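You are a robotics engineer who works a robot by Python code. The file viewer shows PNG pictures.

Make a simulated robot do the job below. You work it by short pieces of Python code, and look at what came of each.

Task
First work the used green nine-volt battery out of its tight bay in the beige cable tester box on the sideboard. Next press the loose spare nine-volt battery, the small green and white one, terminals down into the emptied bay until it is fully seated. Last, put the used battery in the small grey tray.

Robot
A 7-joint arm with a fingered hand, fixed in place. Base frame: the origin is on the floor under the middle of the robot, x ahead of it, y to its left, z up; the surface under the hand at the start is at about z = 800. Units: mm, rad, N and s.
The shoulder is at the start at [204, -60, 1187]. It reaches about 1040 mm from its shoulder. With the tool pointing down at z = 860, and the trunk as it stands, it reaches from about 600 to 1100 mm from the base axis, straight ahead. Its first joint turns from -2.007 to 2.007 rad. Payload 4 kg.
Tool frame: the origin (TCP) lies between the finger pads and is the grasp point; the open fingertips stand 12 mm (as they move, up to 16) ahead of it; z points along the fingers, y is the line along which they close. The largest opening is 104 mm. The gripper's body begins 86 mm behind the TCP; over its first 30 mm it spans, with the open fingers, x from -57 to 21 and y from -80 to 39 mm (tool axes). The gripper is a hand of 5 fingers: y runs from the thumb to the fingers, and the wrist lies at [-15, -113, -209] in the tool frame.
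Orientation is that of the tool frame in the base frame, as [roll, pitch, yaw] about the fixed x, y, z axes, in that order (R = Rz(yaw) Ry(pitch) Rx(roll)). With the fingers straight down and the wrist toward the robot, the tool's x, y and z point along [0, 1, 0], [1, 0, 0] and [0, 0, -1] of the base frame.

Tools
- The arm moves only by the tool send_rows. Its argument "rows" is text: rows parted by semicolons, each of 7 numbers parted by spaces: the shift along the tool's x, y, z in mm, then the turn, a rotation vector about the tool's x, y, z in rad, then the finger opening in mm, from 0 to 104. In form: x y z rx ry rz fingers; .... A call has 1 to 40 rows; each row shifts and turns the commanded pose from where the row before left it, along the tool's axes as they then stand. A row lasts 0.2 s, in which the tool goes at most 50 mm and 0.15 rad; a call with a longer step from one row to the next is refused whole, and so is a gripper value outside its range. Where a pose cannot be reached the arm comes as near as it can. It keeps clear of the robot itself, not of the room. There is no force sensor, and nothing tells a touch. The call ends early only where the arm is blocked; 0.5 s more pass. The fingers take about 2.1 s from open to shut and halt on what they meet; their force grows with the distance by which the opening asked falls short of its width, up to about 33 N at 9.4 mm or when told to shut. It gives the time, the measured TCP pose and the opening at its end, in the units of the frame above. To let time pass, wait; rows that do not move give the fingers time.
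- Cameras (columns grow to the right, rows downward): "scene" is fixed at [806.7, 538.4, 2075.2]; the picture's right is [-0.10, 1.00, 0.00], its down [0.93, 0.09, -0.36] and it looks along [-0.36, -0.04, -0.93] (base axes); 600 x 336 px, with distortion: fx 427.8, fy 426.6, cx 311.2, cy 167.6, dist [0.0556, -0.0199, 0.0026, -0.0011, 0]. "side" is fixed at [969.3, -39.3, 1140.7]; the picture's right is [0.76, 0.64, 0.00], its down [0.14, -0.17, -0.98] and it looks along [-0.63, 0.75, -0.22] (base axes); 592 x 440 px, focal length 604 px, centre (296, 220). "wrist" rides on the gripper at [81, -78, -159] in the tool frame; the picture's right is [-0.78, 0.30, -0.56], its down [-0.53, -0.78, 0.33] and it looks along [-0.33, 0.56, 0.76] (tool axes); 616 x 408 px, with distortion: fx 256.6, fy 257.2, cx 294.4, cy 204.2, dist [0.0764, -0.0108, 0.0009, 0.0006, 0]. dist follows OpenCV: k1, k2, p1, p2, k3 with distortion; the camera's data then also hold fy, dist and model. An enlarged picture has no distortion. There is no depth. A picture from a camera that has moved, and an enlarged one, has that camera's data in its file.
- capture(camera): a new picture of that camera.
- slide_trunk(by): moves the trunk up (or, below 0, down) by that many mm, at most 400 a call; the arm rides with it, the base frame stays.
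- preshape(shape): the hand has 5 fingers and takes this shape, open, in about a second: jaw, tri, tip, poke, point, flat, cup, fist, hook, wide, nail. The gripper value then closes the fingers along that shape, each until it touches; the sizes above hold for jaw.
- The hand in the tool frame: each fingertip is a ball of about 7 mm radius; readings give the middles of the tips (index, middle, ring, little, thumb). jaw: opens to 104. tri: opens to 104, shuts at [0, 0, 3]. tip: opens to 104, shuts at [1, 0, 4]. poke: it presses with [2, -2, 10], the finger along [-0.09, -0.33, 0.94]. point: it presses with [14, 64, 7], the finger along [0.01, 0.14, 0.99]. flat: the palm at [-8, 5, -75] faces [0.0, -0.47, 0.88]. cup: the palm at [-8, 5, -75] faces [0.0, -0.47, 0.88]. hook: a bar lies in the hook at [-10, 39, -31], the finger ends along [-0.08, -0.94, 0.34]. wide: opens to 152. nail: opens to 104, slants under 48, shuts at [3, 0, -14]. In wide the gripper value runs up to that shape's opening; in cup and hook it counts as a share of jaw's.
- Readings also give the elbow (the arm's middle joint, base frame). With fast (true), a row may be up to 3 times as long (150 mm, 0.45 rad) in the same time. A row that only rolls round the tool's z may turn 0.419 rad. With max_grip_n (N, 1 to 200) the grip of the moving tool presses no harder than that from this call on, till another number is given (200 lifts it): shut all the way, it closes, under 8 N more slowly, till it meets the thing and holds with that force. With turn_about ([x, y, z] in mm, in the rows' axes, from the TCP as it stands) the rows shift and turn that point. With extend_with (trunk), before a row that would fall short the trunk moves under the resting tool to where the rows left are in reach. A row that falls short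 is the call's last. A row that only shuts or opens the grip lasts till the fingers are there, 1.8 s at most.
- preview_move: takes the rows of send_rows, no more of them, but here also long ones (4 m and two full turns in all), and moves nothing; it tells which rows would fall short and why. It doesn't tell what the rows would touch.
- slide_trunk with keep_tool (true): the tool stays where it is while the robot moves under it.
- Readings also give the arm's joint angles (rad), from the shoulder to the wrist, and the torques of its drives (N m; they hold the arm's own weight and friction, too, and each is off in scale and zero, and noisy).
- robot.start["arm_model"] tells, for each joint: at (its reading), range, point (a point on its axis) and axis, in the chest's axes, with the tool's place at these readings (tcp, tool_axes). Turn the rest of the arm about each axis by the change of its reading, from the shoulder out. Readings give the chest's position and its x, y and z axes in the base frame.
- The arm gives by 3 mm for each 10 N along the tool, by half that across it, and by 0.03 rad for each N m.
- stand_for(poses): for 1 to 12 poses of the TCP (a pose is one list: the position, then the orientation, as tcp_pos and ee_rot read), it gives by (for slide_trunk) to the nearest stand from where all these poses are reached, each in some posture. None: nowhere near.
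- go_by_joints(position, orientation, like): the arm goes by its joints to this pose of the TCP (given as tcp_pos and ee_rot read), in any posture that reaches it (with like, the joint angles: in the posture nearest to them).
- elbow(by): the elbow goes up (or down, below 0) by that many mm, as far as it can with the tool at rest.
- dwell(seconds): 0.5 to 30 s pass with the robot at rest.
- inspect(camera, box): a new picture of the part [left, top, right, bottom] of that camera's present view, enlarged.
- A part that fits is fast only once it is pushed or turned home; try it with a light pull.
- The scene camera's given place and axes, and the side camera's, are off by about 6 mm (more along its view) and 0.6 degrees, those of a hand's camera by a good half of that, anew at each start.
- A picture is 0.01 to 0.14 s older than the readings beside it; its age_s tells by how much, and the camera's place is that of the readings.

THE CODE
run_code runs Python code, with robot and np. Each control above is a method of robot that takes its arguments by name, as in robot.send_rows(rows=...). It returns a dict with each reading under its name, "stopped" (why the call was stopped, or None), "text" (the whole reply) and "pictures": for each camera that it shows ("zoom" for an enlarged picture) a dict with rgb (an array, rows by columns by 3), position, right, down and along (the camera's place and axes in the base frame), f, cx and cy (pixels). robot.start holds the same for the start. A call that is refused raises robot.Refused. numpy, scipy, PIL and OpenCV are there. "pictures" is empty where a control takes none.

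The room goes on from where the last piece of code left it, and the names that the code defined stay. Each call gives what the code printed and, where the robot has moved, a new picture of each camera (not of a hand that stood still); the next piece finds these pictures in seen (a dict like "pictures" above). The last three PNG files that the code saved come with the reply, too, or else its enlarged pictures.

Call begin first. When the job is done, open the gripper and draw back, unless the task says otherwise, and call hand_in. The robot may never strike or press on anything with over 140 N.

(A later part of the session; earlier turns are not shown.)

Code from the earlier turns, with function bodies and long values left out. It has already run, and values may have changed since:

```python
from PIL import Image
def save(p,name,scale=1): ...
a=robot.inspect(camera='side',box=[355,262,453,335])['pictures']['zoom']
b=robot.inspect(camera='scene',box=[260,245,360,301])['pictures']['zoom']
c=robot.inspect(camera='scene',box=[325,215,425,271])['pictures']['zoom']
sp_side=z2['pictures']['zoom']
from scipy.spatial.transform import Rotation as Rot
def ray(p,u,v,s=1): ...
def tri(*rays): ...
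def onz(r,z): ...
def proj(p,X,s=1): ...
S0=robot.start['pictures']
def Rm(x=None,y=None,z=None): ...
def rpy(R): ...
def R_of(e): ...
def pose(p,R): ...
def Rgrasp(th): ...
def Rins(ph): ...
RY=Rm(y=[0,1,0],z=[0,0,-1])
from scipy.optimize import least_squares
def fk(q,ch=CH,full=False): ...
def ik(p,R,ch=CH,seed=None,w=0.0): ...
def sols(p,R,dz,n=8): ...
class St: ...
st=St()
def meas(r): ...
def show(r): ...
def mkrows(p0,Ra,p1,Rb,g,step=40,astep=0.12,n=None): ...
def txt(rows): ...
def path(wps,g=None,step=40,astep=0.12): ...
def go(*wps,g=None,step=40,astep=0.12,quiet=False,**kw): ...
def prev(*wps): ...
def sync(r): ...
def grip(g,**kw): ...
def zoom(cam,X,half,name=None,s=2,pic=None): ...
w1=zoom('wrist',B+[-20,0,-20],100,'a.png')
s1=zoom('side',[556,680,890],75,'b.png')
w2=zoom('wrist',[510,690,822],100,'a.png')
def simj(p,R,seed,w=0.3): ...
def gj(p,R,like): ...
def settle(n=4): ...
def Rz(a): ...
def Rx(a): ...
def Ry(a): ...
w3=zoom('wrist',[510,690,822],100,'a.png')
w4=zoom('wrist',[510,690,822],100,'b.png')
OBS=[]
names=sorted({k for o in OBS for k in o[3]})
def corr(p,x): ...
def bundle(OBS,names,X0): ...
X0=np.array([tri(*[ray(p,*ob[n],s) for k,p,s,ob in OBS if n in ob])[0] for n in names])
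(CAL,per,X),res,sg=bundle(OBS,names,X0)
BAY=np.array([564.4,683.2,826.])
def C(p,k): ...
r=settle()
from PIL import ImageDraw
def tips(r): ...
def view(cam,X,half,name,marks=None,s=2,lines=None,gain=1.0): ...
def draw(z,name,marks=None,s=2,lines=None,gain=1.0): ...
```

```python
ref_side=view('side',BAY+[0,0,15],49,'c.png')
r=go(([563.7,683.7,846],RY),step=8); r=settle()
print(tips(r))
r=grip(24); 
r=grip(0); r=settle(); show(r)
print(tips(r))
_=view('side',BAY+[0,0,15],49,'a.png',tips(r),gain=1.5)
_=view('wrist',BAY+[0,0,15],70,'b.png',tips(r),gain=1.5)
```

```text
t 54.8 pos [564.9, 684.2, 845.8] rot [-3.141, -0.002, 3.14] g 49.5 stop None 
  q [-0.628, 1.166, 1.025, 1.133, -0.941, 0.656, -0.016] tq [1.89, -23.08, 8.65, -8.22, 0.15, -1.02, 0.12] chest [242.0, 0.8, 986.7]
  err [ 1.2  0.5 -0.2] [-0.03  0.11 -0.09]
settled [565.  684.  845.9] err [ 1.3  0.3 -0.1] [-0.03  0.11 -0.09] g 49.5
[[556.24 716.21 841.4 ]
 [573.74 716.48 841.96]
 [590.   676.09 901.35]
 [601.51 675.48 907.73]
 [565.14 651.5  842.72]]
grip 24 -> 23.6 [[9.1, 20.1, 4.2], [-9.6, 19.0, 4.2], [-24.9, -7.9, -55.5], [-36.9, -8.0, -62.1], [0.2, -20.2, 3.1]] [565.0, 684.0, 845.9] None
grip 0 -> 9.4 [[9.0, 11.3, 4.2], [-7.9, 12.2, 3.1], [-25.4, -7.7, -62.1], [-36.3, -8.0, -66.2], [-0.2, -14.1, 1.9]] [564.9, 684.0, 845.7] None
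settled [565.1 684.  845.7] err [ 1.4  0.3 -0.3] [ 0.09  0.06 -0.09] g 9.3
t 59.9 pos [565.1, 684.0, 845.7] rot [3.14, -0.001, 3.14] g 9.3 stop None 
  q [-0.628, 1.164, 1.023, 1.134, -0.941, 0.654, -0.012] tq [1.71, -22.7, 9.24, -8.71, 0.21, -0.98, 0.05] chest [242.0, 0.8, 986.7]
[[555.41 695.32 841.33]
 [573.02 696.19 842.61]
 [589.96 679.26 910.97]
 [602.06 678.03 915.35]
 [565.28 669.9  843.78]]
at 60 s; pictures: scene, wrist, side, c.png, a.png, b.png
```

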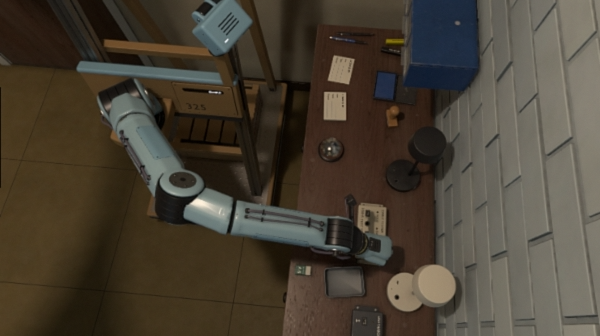

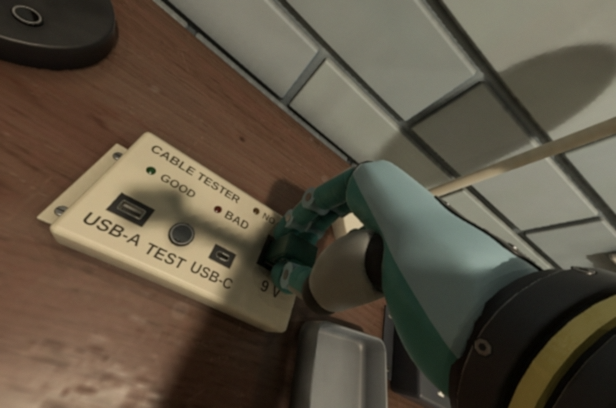

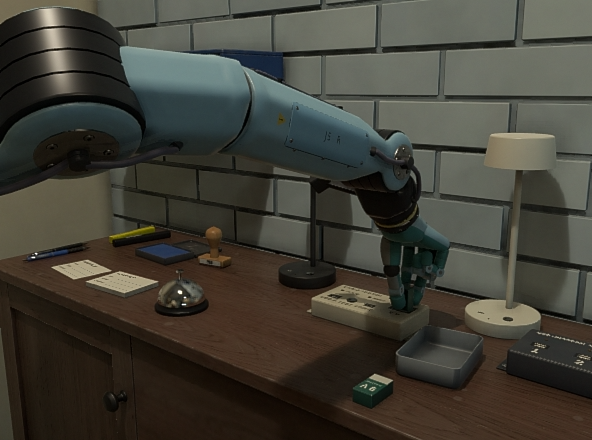

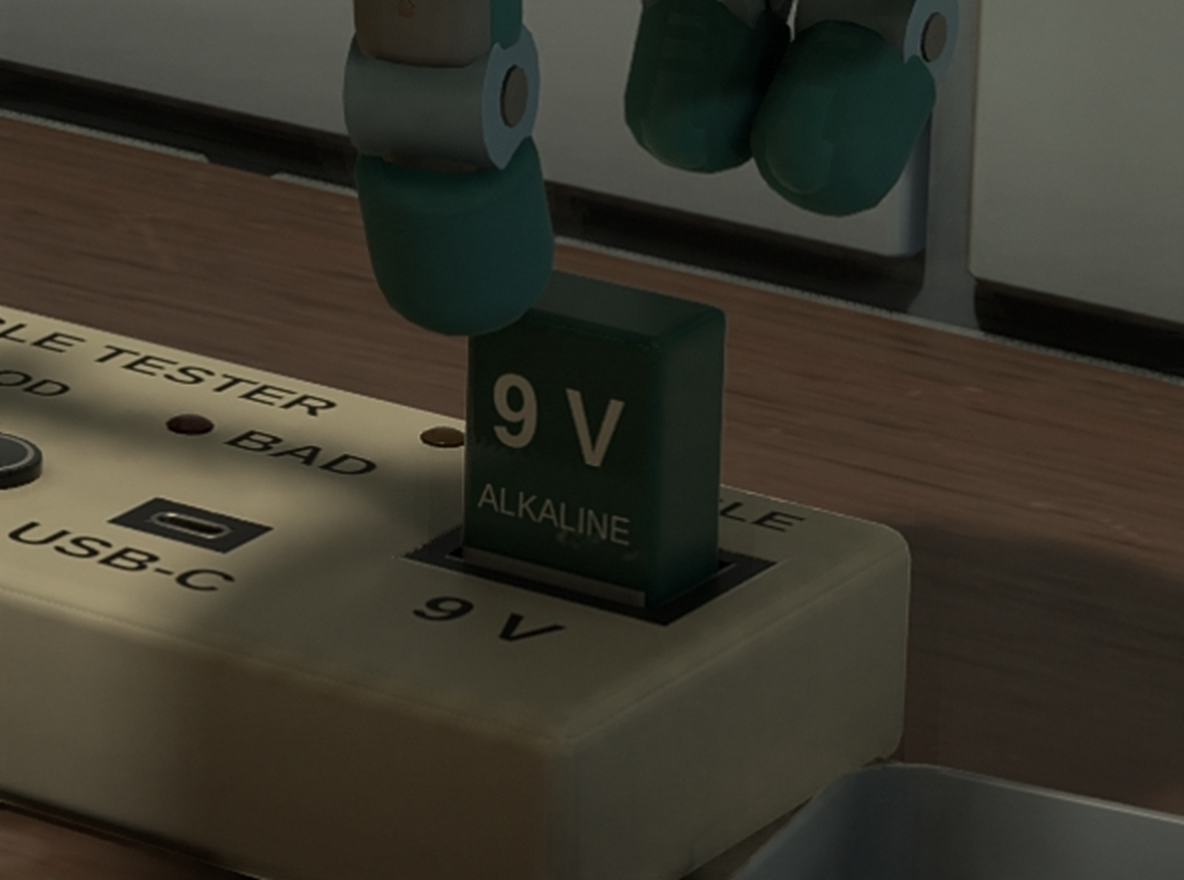

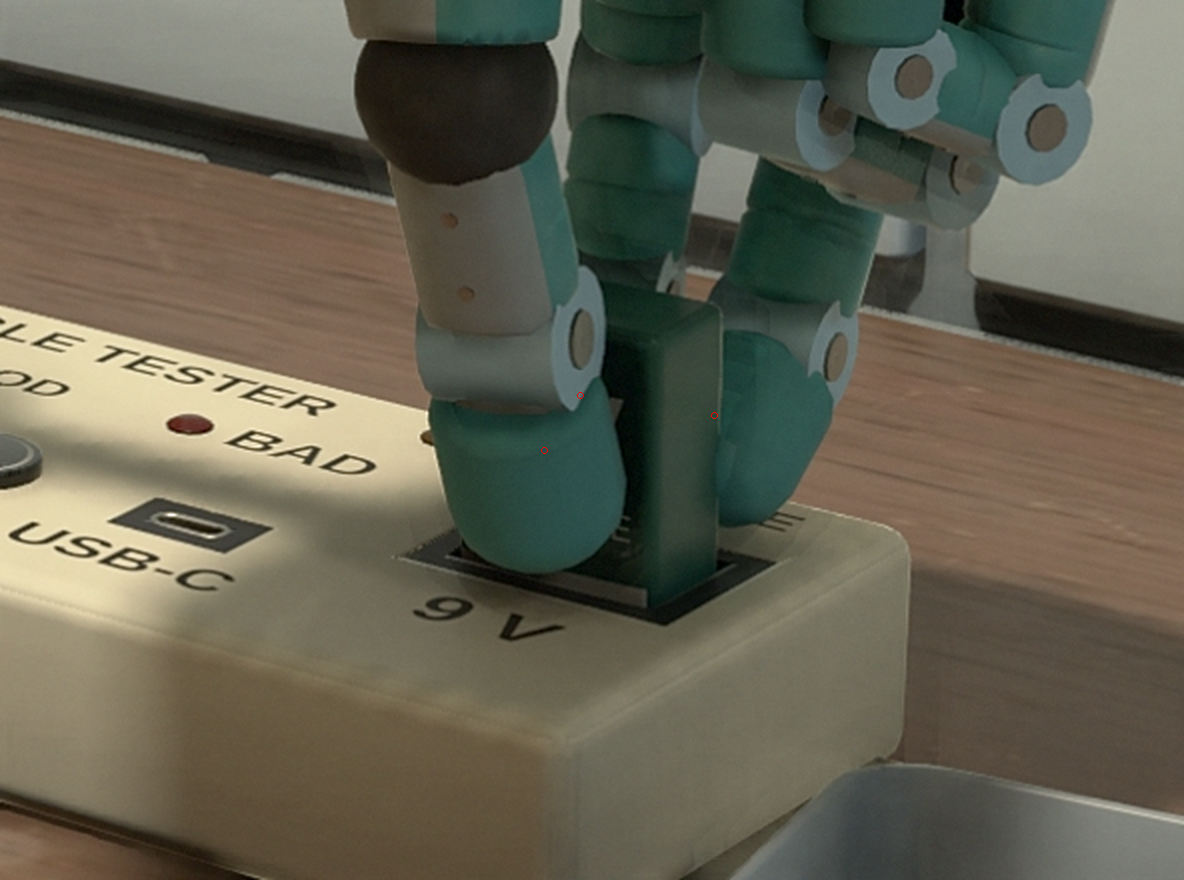

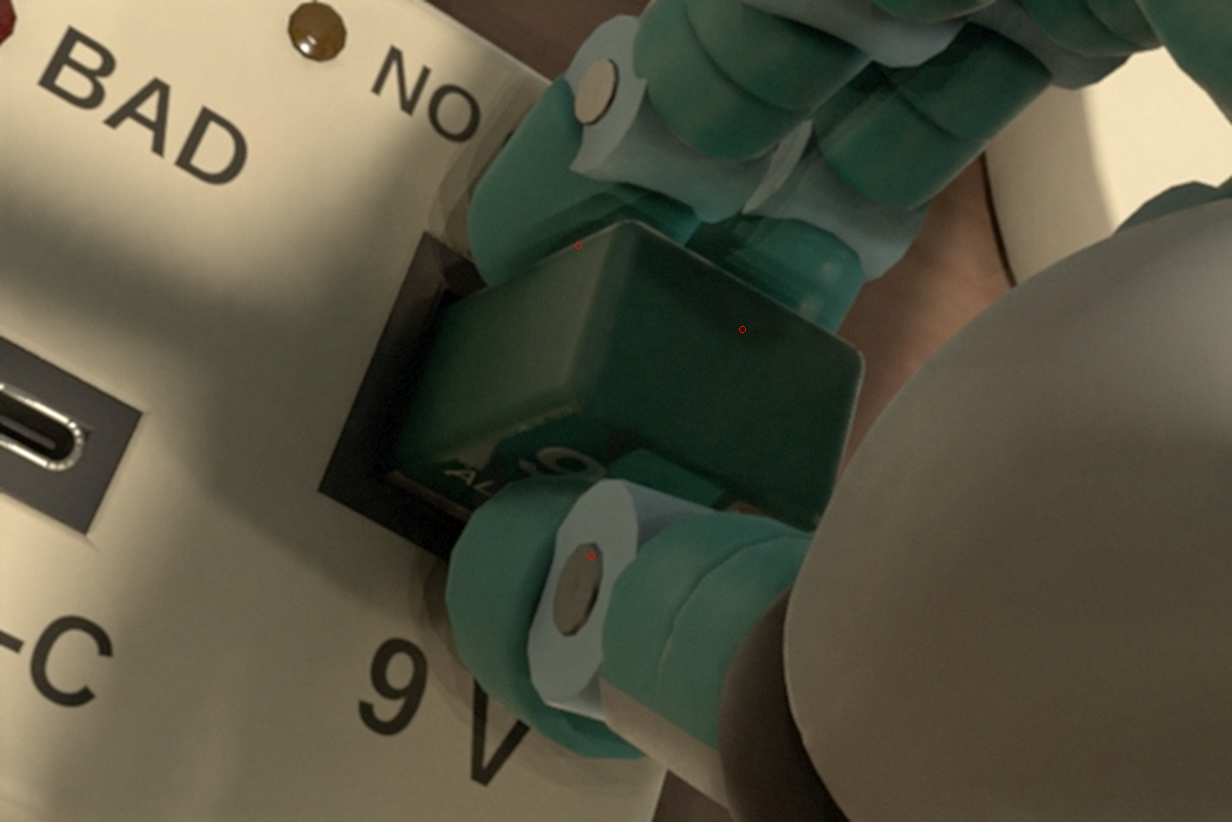

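```python
def jac(r):
    q=np.array(r['joint angles']);P,R=fk(q);J=np.zeros((6,7))
    for i in range(7):
        dq=q.copy();dq[i]+=1e-5;P2,R2=fk(dq)
        J[:3,i]=(P2-P)/1e-5/1000;J[3:,i]=Rot.from_matrix(R2@R.T).as_rotvec()/1e-5
    return J
def force(r,r0):
    dt=np.array(r['joint torques'])-np.array(r0['joint torques']);J=jac(r)
    W=np.array([1,1,1,1,4,4,4.])
    return np.linalg.lstsq(J[:3].T*W[:,None],dt*W,rcond=None)[0]   # force the hand exerts
base=st.last; p_grip=st.p.copy()
for dz in (2,4,6):
    r=go((p_grip+[0,0,dz],RY),quiet=True); r=settle(2); print(dz,'F',force(r,base),[r['fingertips'][i] for i in (0,1,4)])
_=view('side',BAY+[0,0,15],49,'a.png',gain=1.5)
```

```text
settled [565.  684.1 845.9] err [ 1.3  0.4 -2.1] [-0.03  0.06 -0.09] g 8.6
2 F [-1.46 -0.19  2.42] [[9.7, 11.3, 4.4], [-7.9, 12.2, 3.1], [-0.2, -14.1, 1.9]]
settled [563.6 684.9 847.4] err [-0.1  1.2 -2.6] [-0.03  0.06 -0.09] g 8.5
4 F [-1.57 -0.21  7.12] [[9.7, 11.3, 4.4], [-7.8, 12.9, 4.9], [-0.2, -14.1, 1.9]]
settled [564.1 684.4 850. ] err [ 0.4  0.7 -2. ] [-0.03  0.06  0.03] g 8.5
6 F [-0.27  1.3   7.23] [[9.7, 11.3, 4.4], [-7.8, 12.9, 4.9], [-0.2, -14.1, 1.9]]
at 63 s; pictures: scene, wrist, side, a.png
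```

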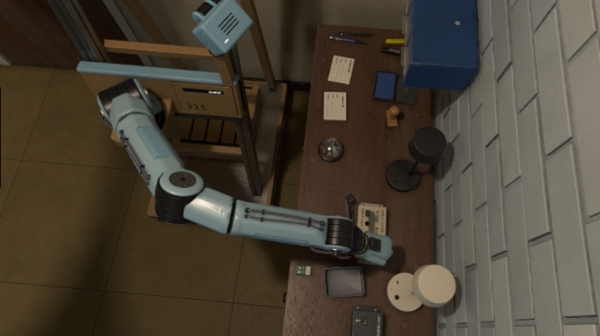

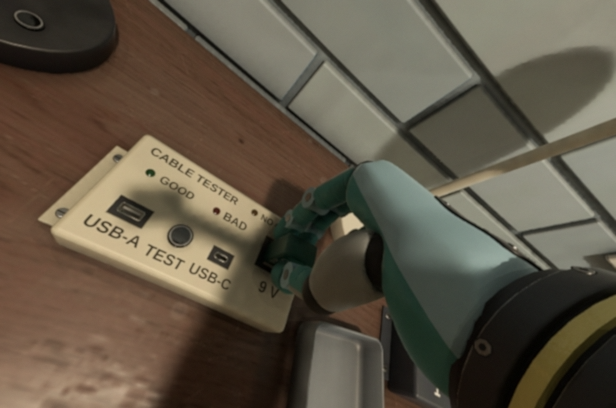

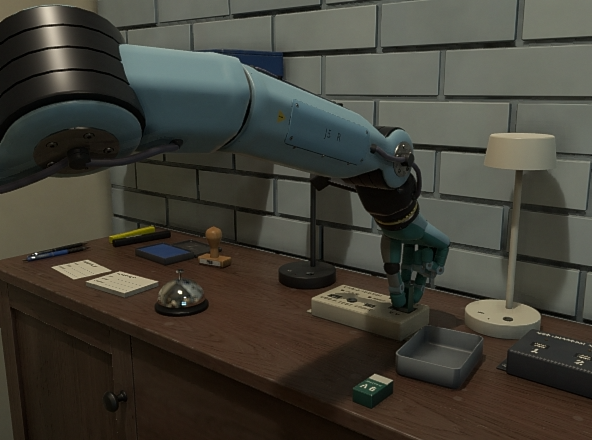

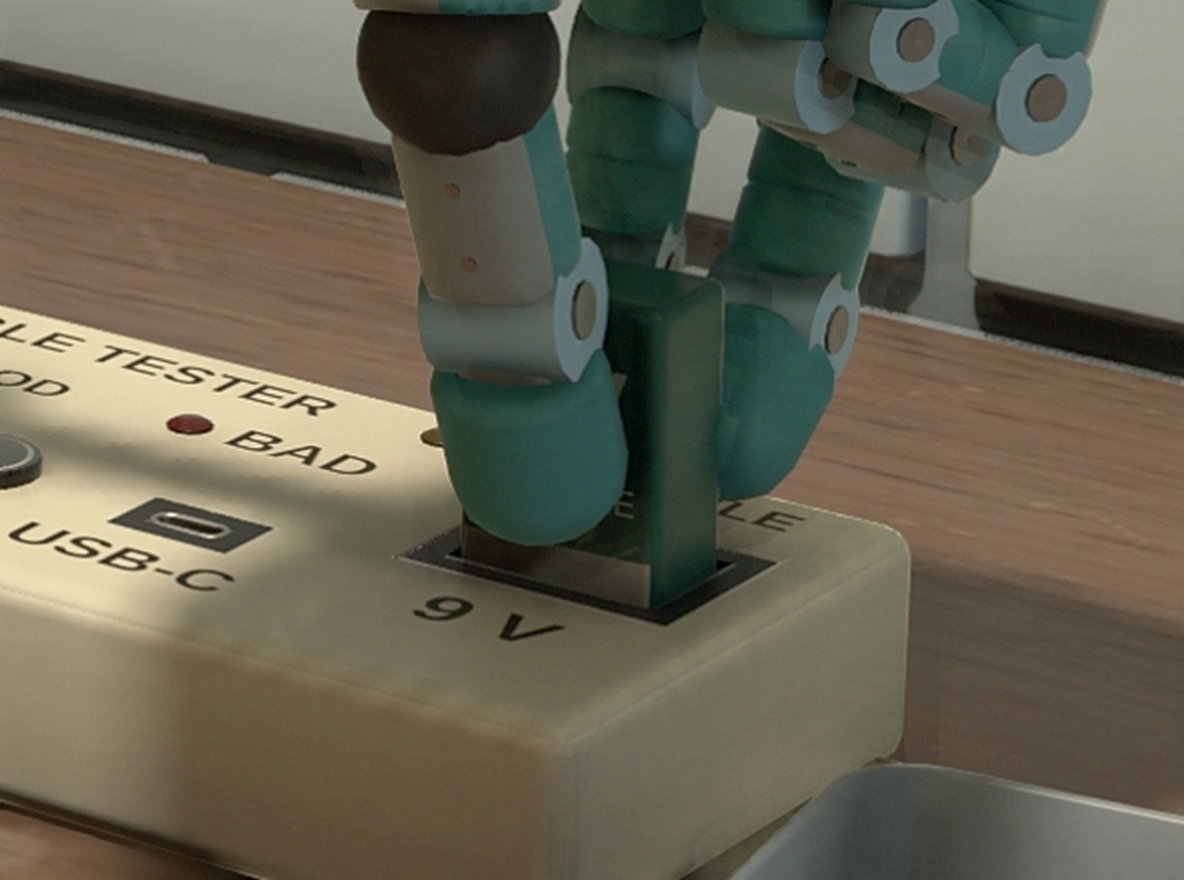

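```python
for i,dz in enumerate((8,10,12,14,16,18,21,24)):
    Rk=Ry(0.8*(-1)**i)@RY if dz<18 else RY
    r=go((p_grip+[0,0,dz],Rk),quiet=True); P,_R=meas(r); print(dz,P-st.p,'F',force(r,base),r['gripper_width'])
r=settle(2)
_=view('side',BAY+[0,0,20],49,'a.png',gain=1.5)
```

```text
8 [ 1.   1.  -0.7] F [-1.17 -0.04  1.87] 8.5
10 [ 0.6  0.4 -2. ] F [-0.3   0.79  0.96] 8.5
12 [-0.2 -0.6 -2.1] F [-1.84 -1.04  0.21] 8.5
14 [-0.5  0.1 -0.9] F [-1.75  0.09 -0.21] 8.2
16 [ 0.3  1.1 -0.6] F [-0.49 -0.66  0.03] 8.5
18 [ 0.8  0.5 -0.7] F [-0.22 -0.18 -0.3 ] 7.4
21 [ 1.3 -0.5 -1.8] F [-0.23 -0.53  0.42] 5.6
24 [ 0.2  0.9 -1.5] F [-0.12 -0.35 -0.4 ] 5.5
settled [563.8 684.7 868.4] err [ 0.1  1.  -1.6] [ 0.21 -0.11  0.03] g 5.9
at 70 s; pictures: scene, wrist, side, a.png
```

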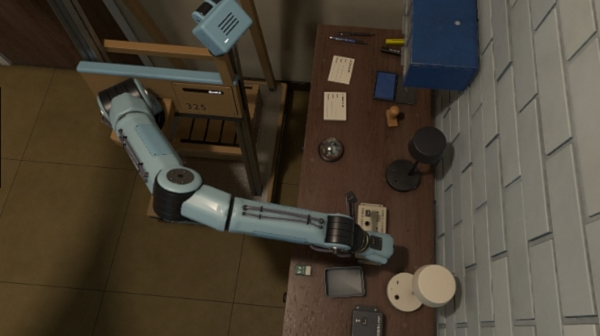

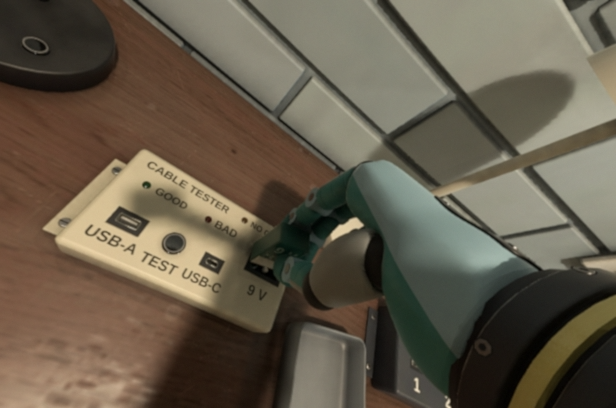

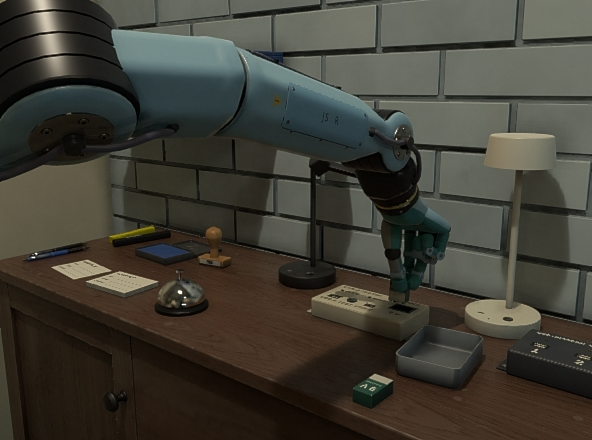

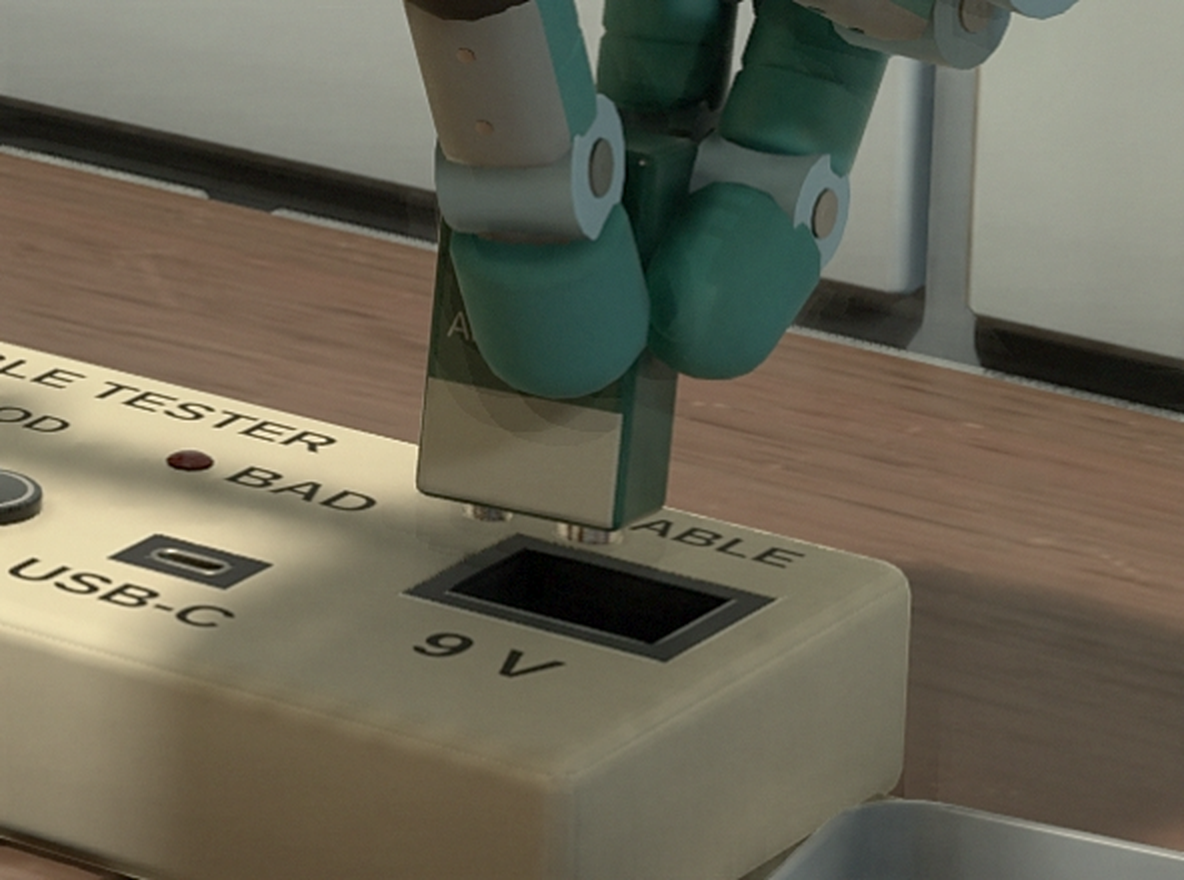

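```python
r=st.last; print(r['fingertips'],r['gripper_width'])
_=view('wrist',BAY+[0,0,35],60,'b.png',tips(r),gain=1.5)
```

```text
[[8.5, 14.8, 4.7], [-9.7, 3.7, 1.8], [-24.6, -4.1, -65.6], [-37.2, -5.5, -71.2], [0.0, -8.6, 0.8]] 5.9
at 70 s; pictures: b.png
```

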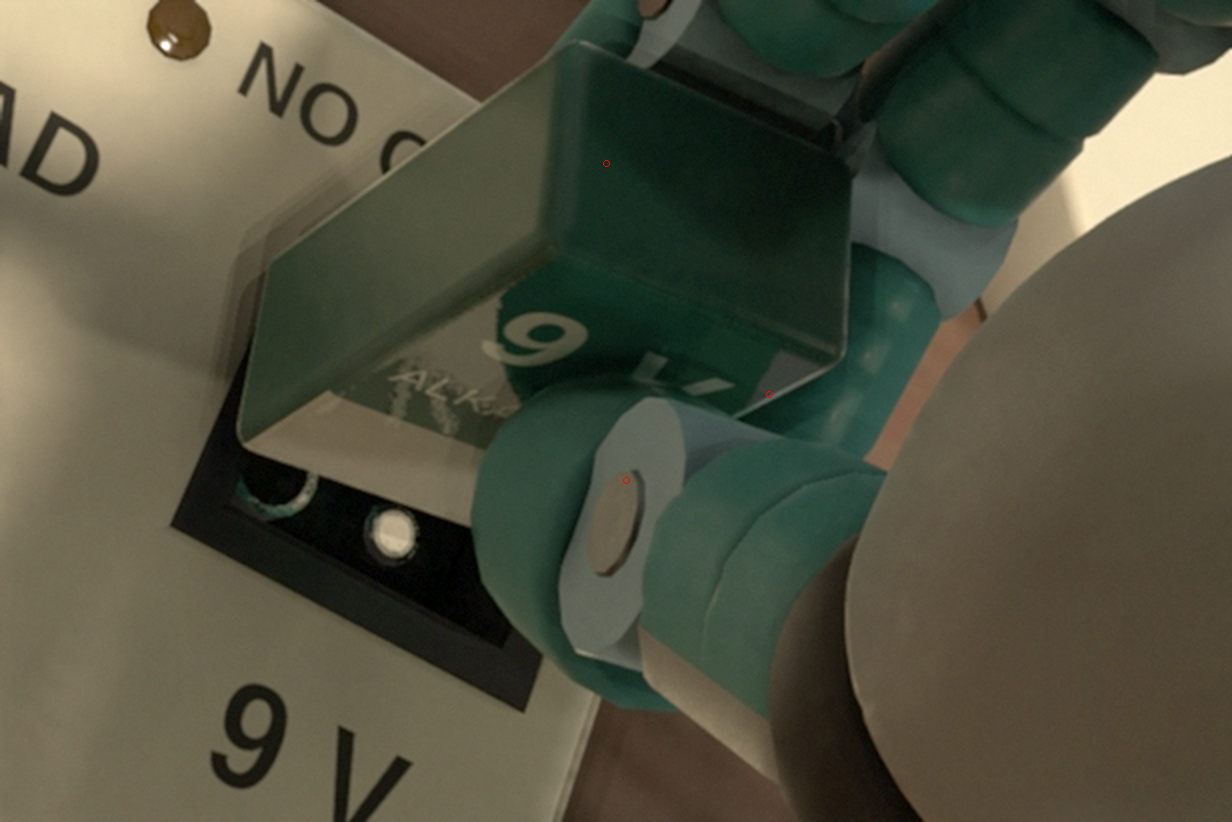

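```python
r=go(([563.7,683.7,880],RY),([555,600,880],RY),([430,560,856],RY),step=10); r=settle()
print(r['fingertips'])
P,R=meas(r)
u_s=view('side',P+[0,0,-20],49,'a.png',gain=1.5)
u_w=view('wrist',P+[0,0,-5],55,'b.png',gain=1.5)
u_c=view('scene',BAY,50,'c.png',gain=1.3)
```

```text
t 75.3 pos [430.5, 559.5, 856.0] rot [3.138, 0.002, -3.141] g 4.5 stop None 
  q [-0.628, 0.717, 0.773, 1.84, -1.072, 0.234, 0.532] tq [1.88, -16.74, 6.53, -10.06, 0.11, -0.91, 0.09] chest [242.4, 0.3, 986.6]
  err [ 0.5 -0.5  0. ] [ 0.21 -0.11  0.03]
settled [430.5 559.6 856.1] err [ 0.5 -0.4  0.1] [ 0.21 -0.11  0.03] g 4.2
[[9.9, 14.3, 5.8], [-9.6, 3.2, 2.1], [-24.6, -4.1, -65.6], [-37.2, -5.5, -71.2], [-0.5, -9.2, 1.2]]
at 76 s; pictures: scene, wrist, side, a.png, b.png, c.png
```

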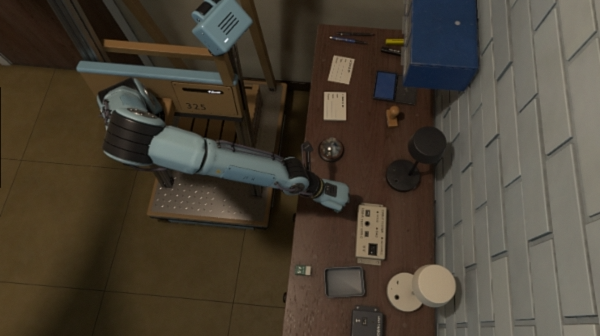

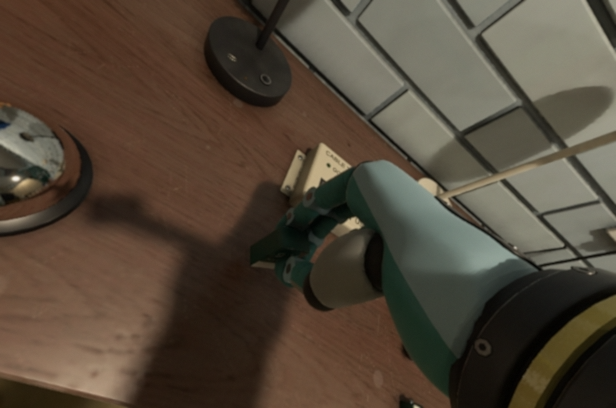

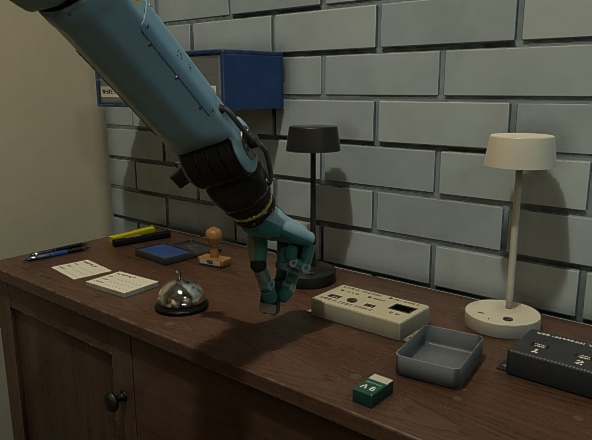

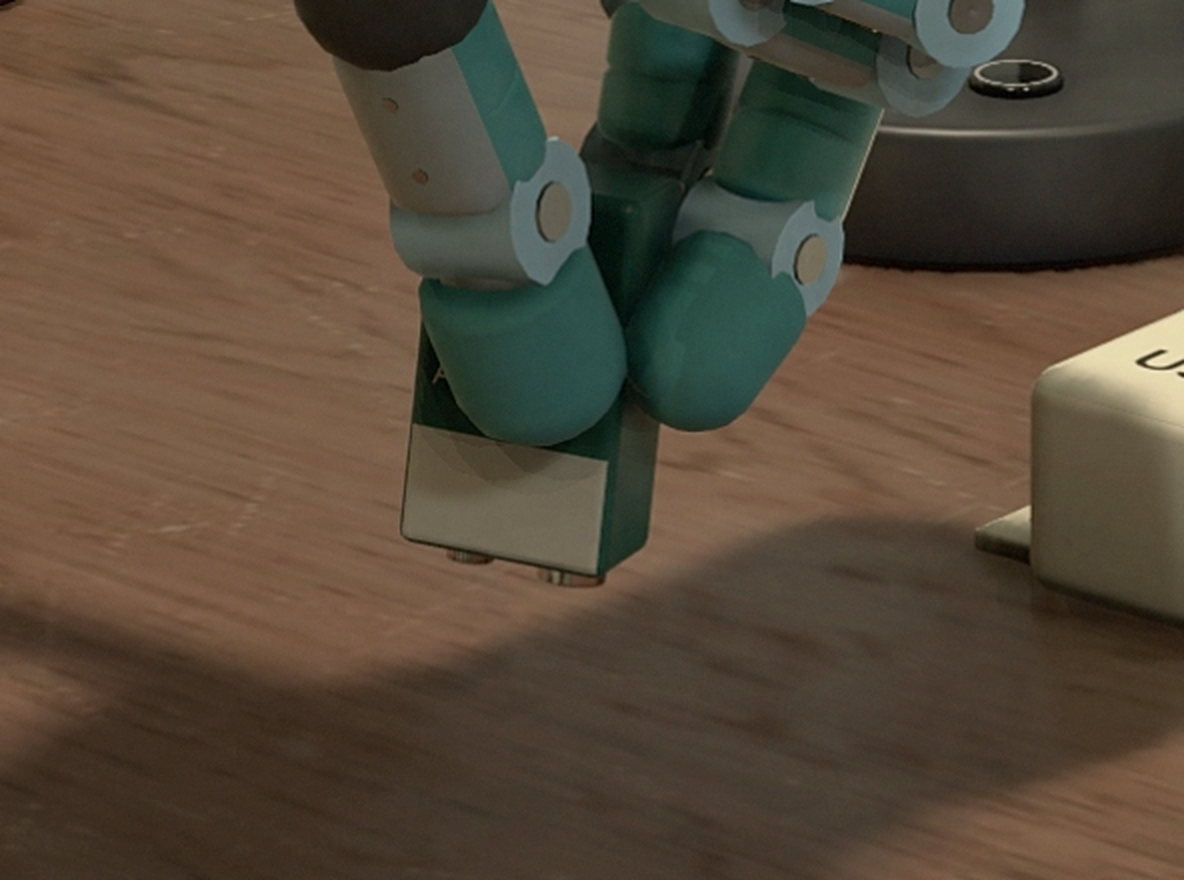

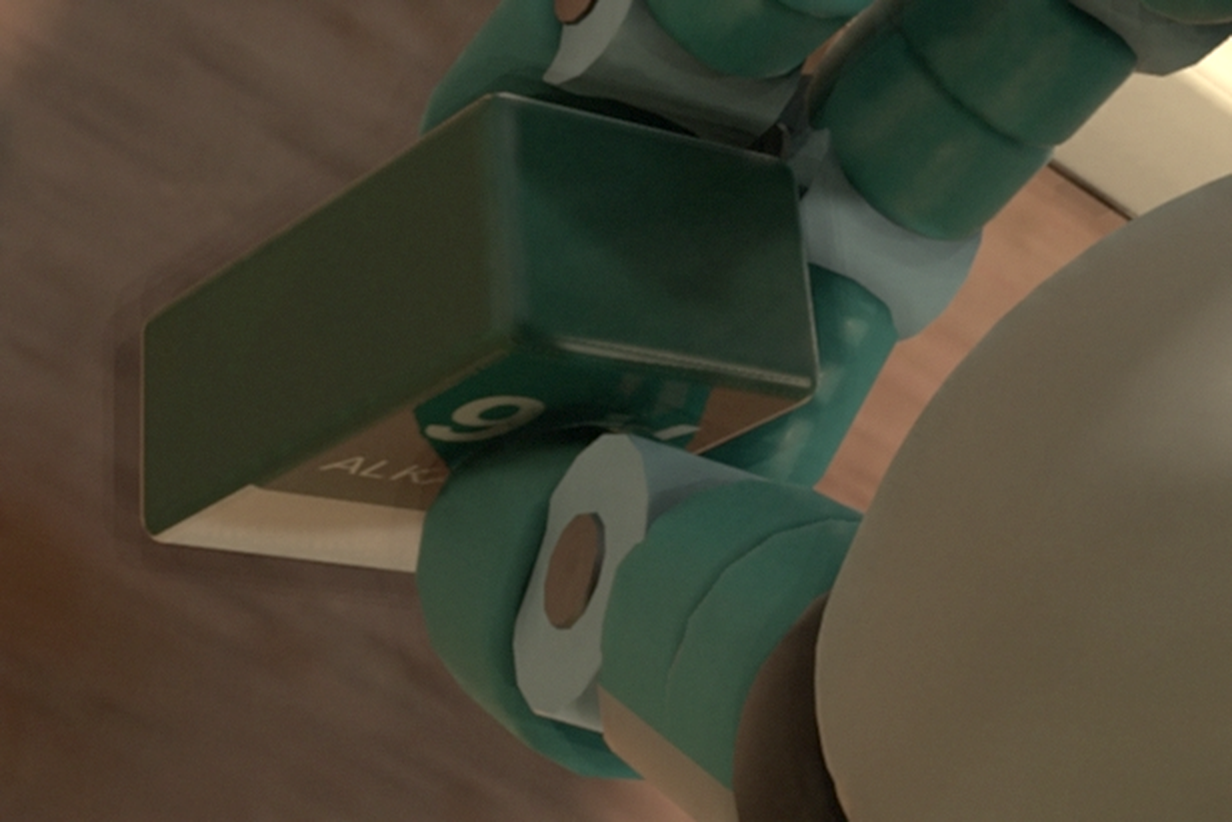

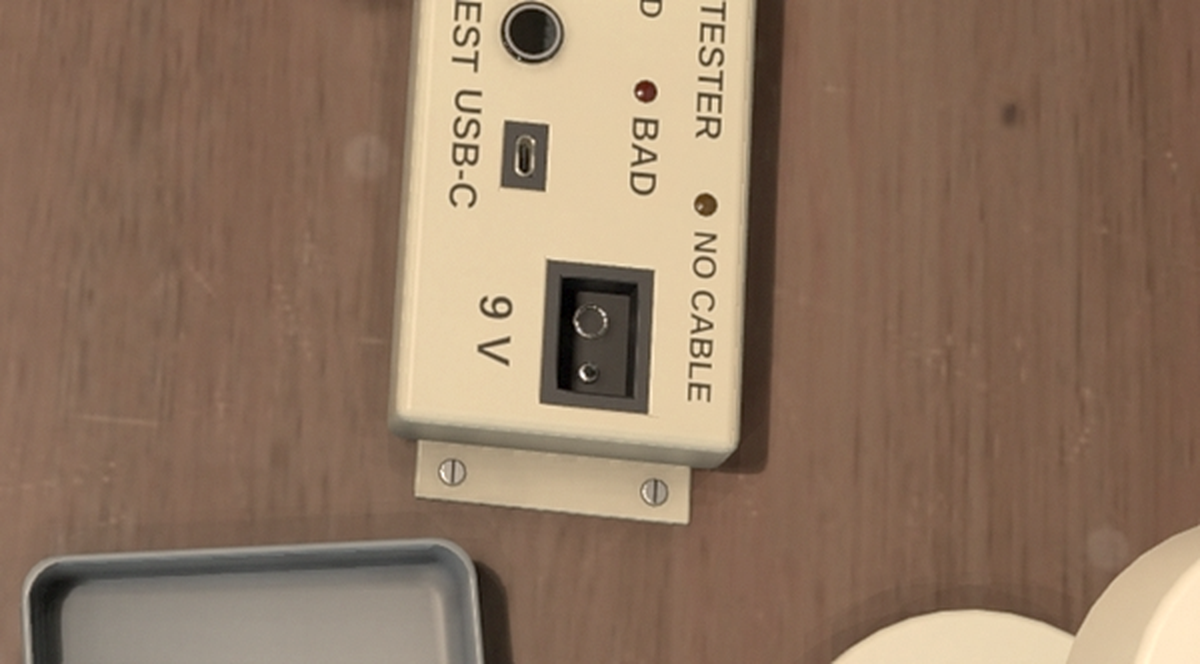

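```python
Wb,Tb,Hb=26.3,17.4,45.0
def bpt(n):
    e=0.45
    if n[0]=='w': # white band top corners on the front(F)/back(B) face
        return np.array([{'L':-1,'R':1}[n[2]]*(Wb/2-1),{'F':-1,'B':1}[n[1]]*Tb/2,14.0])
    return np.array([{'L':-1,'R':1}[n[2]]*(Wb/2-e),{'F':-1,'B':1}[n[1]]*(Tb/2-e),{'b':e,'t':Hb-e}[n[0]]])
def fitbox(obs,p0,R0_=np.eye(3),free=True):
    def f(x):
        R=Rot.from_rotvec(x[3:6]).as_matrix()@R0_;res=[]
        for i,(z,ob) in enumerate(obs):
            off=x[6+3*i:9+3*i]
            for n,uv in ob.items(): res+=list((proj(z,x[:3]+off+R@bpt(n),2)-uv)/4)
            res+=list(off/0.6)
        return np.array(res)
    r=least_squares(f,np.r_[p0,np.zeros(3+3*len(obs))])
    R=Rot.from_rotvec(r.x[3:6]).as_matrix()@R0_
    print('pos',r.x[:3],'axis',R[:,2],'tilt',np.degrees(np.arccos(np.clip(R[2,2],-1,1))).round(1),'yaw',np.degrees(np.arctan2(R[1,0],R[0,0])).round(1),'rms',(4*np.sqrt(np.mean(r.fun**2))).round(1),'offs',r.x[6:])
    return r.x[:3],R
def boxlines(p,R):
    c=lambda i,j,k:p+R@np.array([i*Wb/2,j*Tb/2,k*Hb])
    L=[[c(-1,-1,k),c(1,-1,k),c(1,1,k),c(-1,1,k),c(-1,-1,k)] for k in (0,1)]
    L+=[[c(i,j,0),c(i,j,1)] for i in(-1,1) for j in(-1,1)]
    return L
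pb,Rb=fitbox([(u_s,dict(bFL=(402,538),bFR=(601,574),bBR=(648,541),tFR=(630,206),wFL=(412,423),wFR=(608,461))),
 (u_w,dict(tBL=(498,94),tFL=(513,343),tFR=(815,390),tBR=(792,163),bFL=(148,536),bBL=(145,325),wFL=(251,484)))],P+[0,0,-30])
draw(u_s,'a.png',lines=boxlines(pb,Rb),gain=1.5);draw(u_w,'b.png',lines=boxlines(pb,Rb),gain=1.5)
```

```text
pos [420.8  557.72 821.84] axis [0.02 0.14 0.99] tilt 8.3 yaw 21.5 rms 3.9 offs [-0.5  -0.3   0.26  0.5   0.3  -0.26]
at 76 s; pictures: a.png, b.png
```

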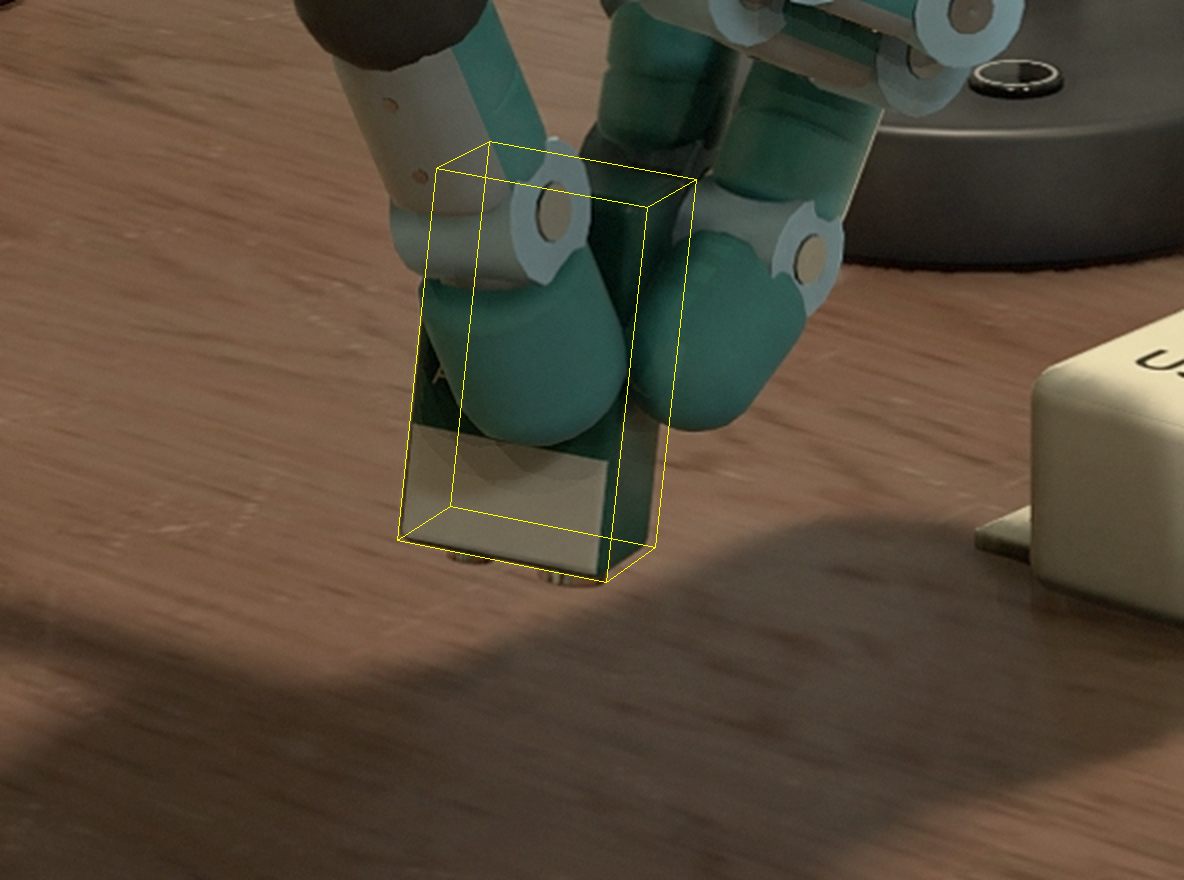

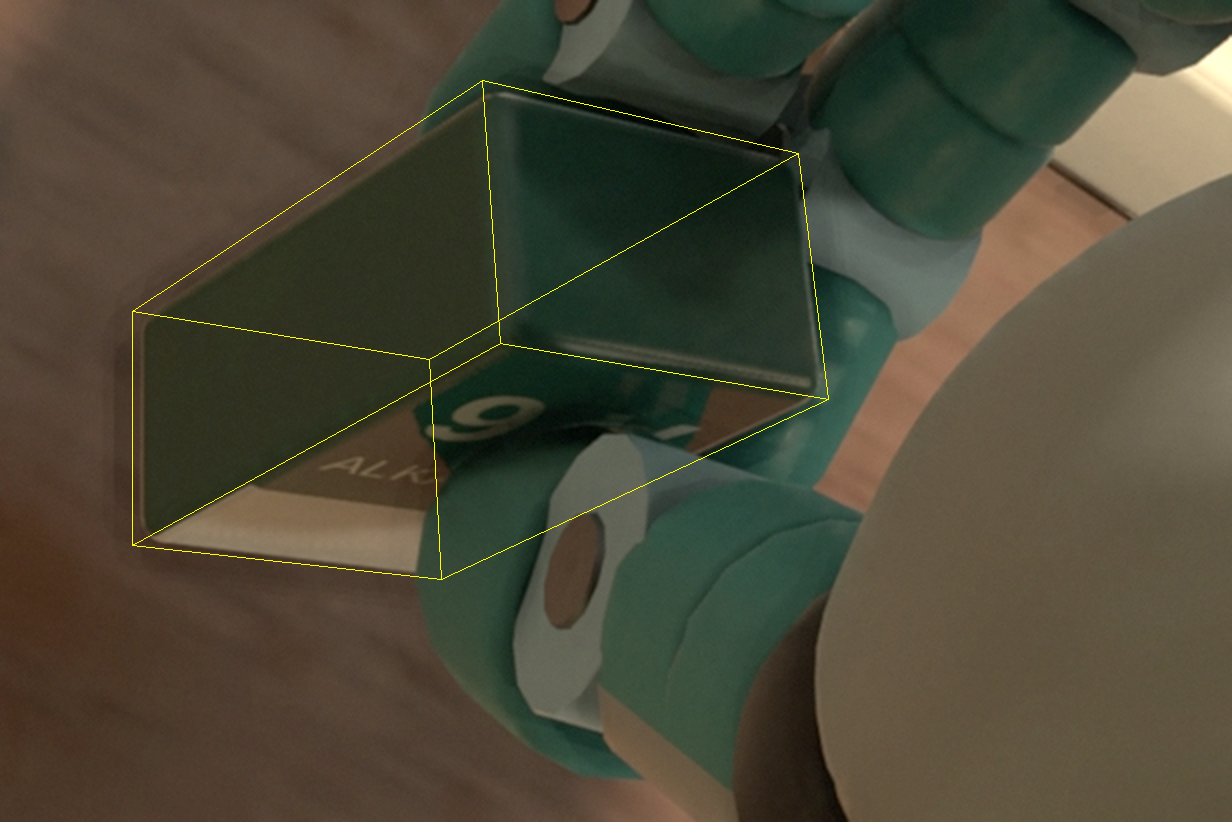

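```python
def upright(pb,Rb,target,yaw=None):
    P,R=meas(st.last)
    if yaw is None:
        ax=np.cross(Rb[:,2],[0,0,1]);Rc=Rot.from_rotvec(ax/np.linalg.norm(ax)*np.arcsin(np.linalg.norm(ax))).as_matrix()
    else: Rc=Rz(yaw)@Rb.T
    return np.array(target)-Rc@(pb-P),Rc@R
inh=(R.T@(pb-P),R.T@Rb)
p1,R1=upright(pb,Rb,[421,560,804])
print(p1)
r=go((p1,R1),step=6,astep=0.04); r=settle(3); print(r['fingertips'])
P,R=meas(r); pbe,Rbe=P+R@inh[0],R@inh[1]; print(pbe,Rbe[:,2])
u_s=view('side',pbe+[0,0,18],49,'a.png',gain=1.5,lines=boxlines(pbe,Rbe))
u_w=view('wrist',P+[0,0,-5],55,'b.png',gain=1.5,lines=boxlines(pbe,Rbe))
```

```text
[429.95 556.97 838.39]
t 77.5 pos [430.5, 556.3, 839.7] rot [2.997, 0.021, 3.139] g 4.3 stop None 
  q [-1.108, 0.588, 0.084, 1.953, -1.011, -0.269, 0.661] tq [2.09, -16.95, 1.73, -10.18, 0.36, -1.0, 0.08] chest [242.3, 0.4, 986.7]
  err [ 0.55 -0.67  1.31] [-0.1   0.16 -0.08]
settled [430.4 556.3 839.3] err [ 0.45 -0.67  0.91] [-0.1   0.16 -0.08] g 4.3
[[9.9, 14.3, 5.8], [-9.6, 3.2, 2.1], [-24.6, -4.1, -65.6], [-37.2, -5.5, -71.2], [-0.5, -9.2, 1.2]]
[421.36 559.28 804.93] [0. 0. 1.]
at 78 s; pictures: scene, wrist, side, a.png, b.png
```

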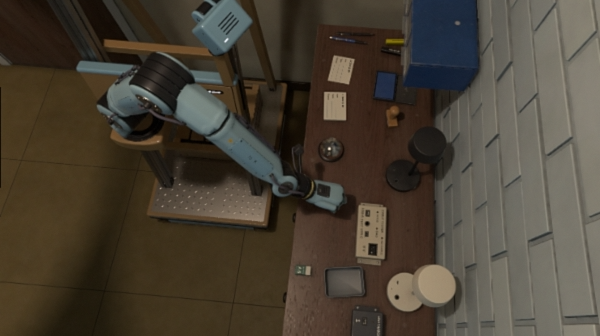

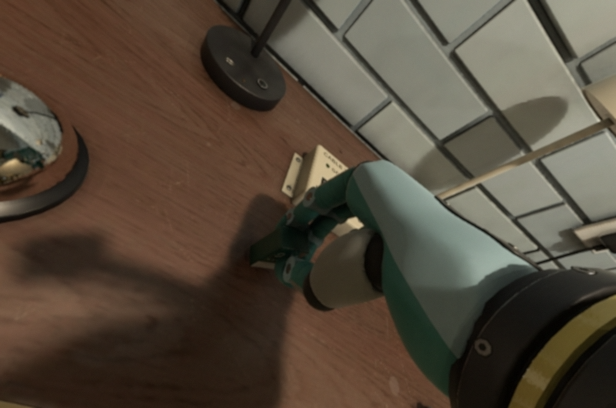

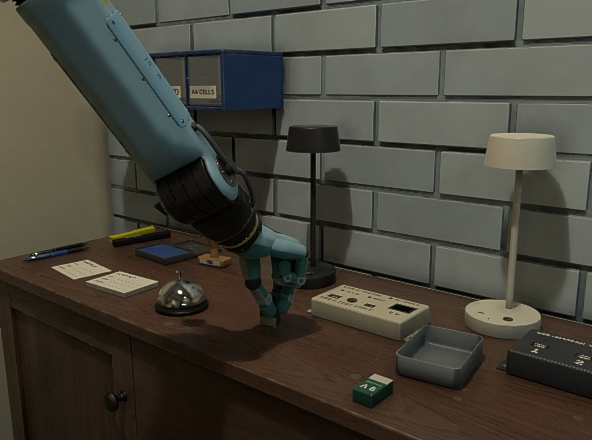

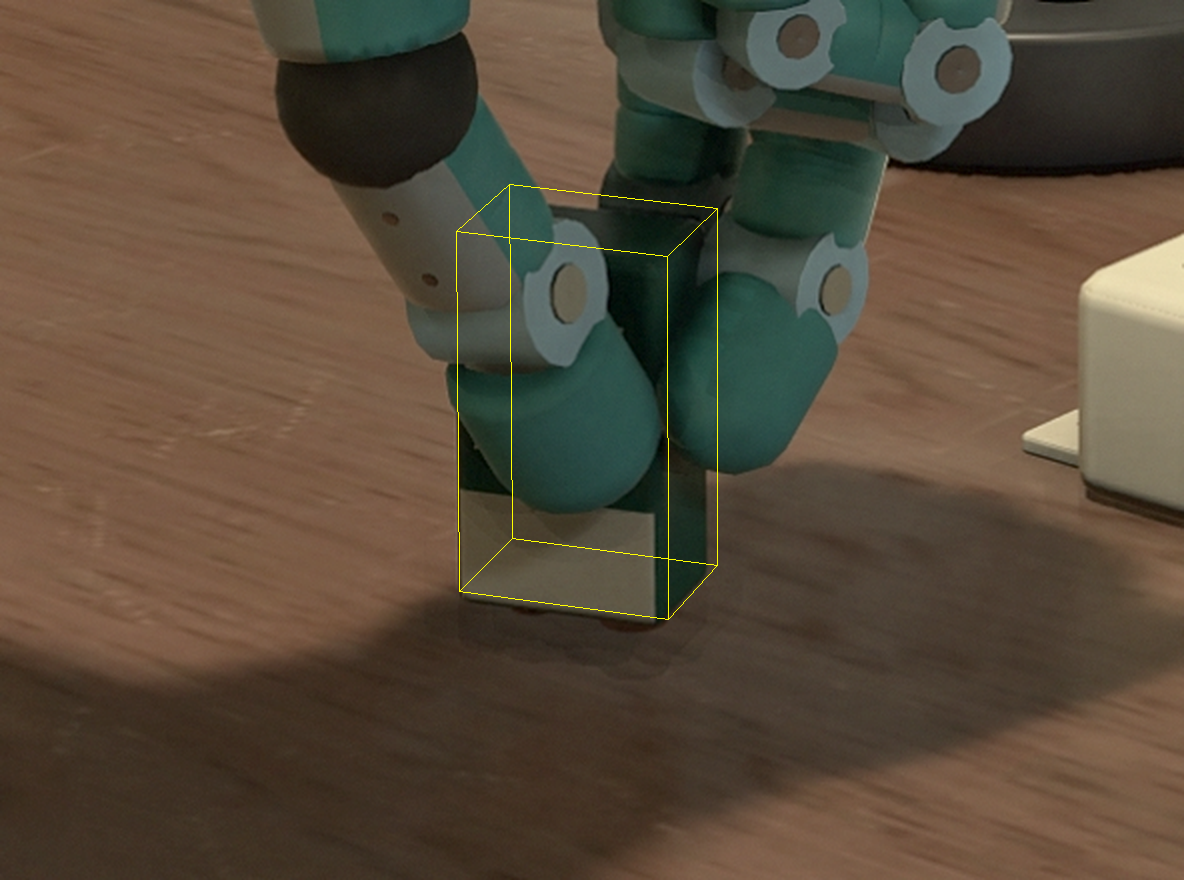

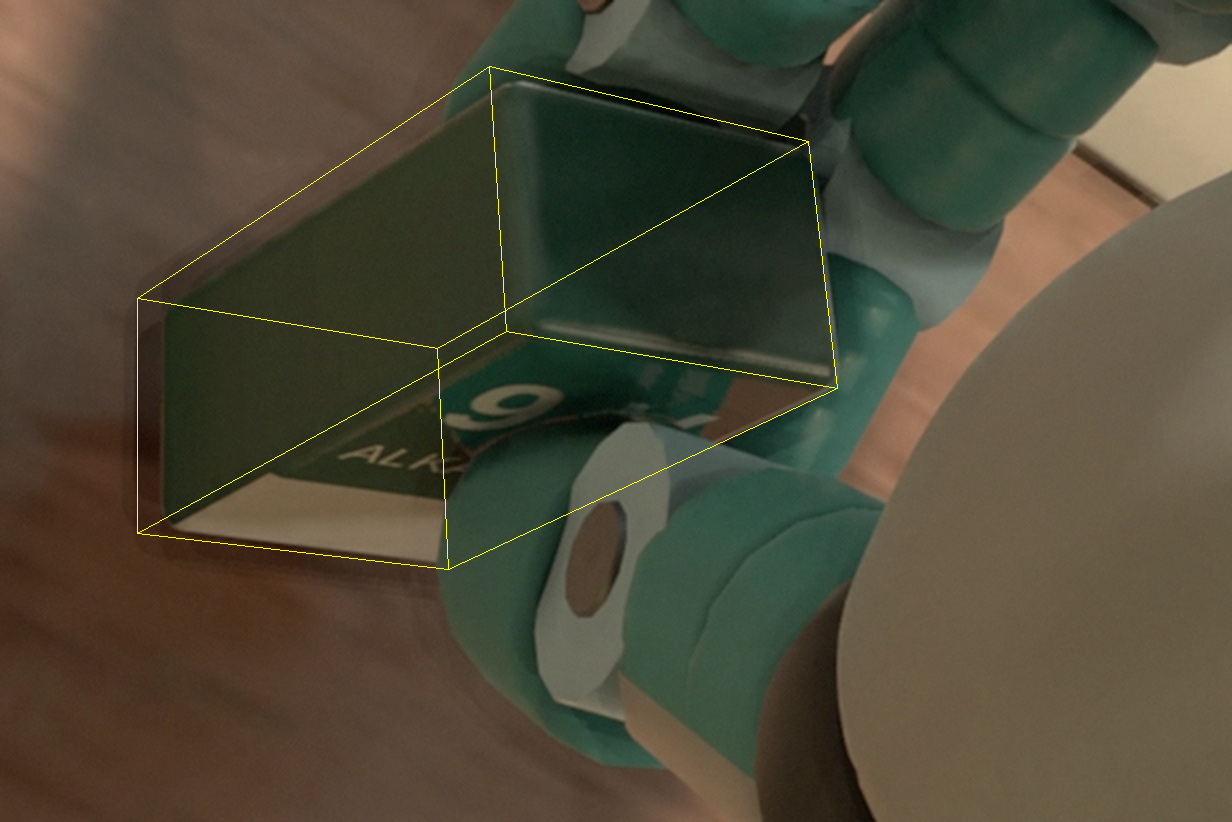

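```python
r=go((st.p+[0,0,-1],None),quiet=True); base=settle(2)
for i in range(9):
    r=go((st.p+[0,0,-1],None),quiet=True); P,R=meas(r); F=force(r,base); print(st.p[2],P,F,(P+R@inh[0])[2])
    if F[2]<-3: break
pbe,Rbe=P+R@inh[0],R@inh[1]
u_s=view('side',pbe+[0,0,18],49,'a.png',gain=1.8)
```

```text
settled [430.6 556.8 837.6] err [ 0.65 -0.17  0.21] [-0.1   0.16 -0.08] g 4.3
836.3856130066256 [429.7 556.5 837.1] [-0.    0.7  -0.46] 802.7168817551307
835.3856130066256 [429.6 556.5 837.2] [ 1.04  3.79 -2.94] 802.8349060434598
834.3856130066256 [430.2 557.3 835.5] [ 0.03  2.01 -1.86] 801.1349060434598
833.3856130066256 [429.1 557.4 833.6] [0.15 0.34 0.1 ] 799.2349060434598
832.3856130066256 [430.1 556.1 832.8] [ 0.59  3.09 -1.84] 798.4349060434597
831.3856130066256 [430.1 556.4 832.4] [-0.14  1.6  -3.31] 798.0349060434597
at 82 s; pictures: scene, wrist, side, a.png
```

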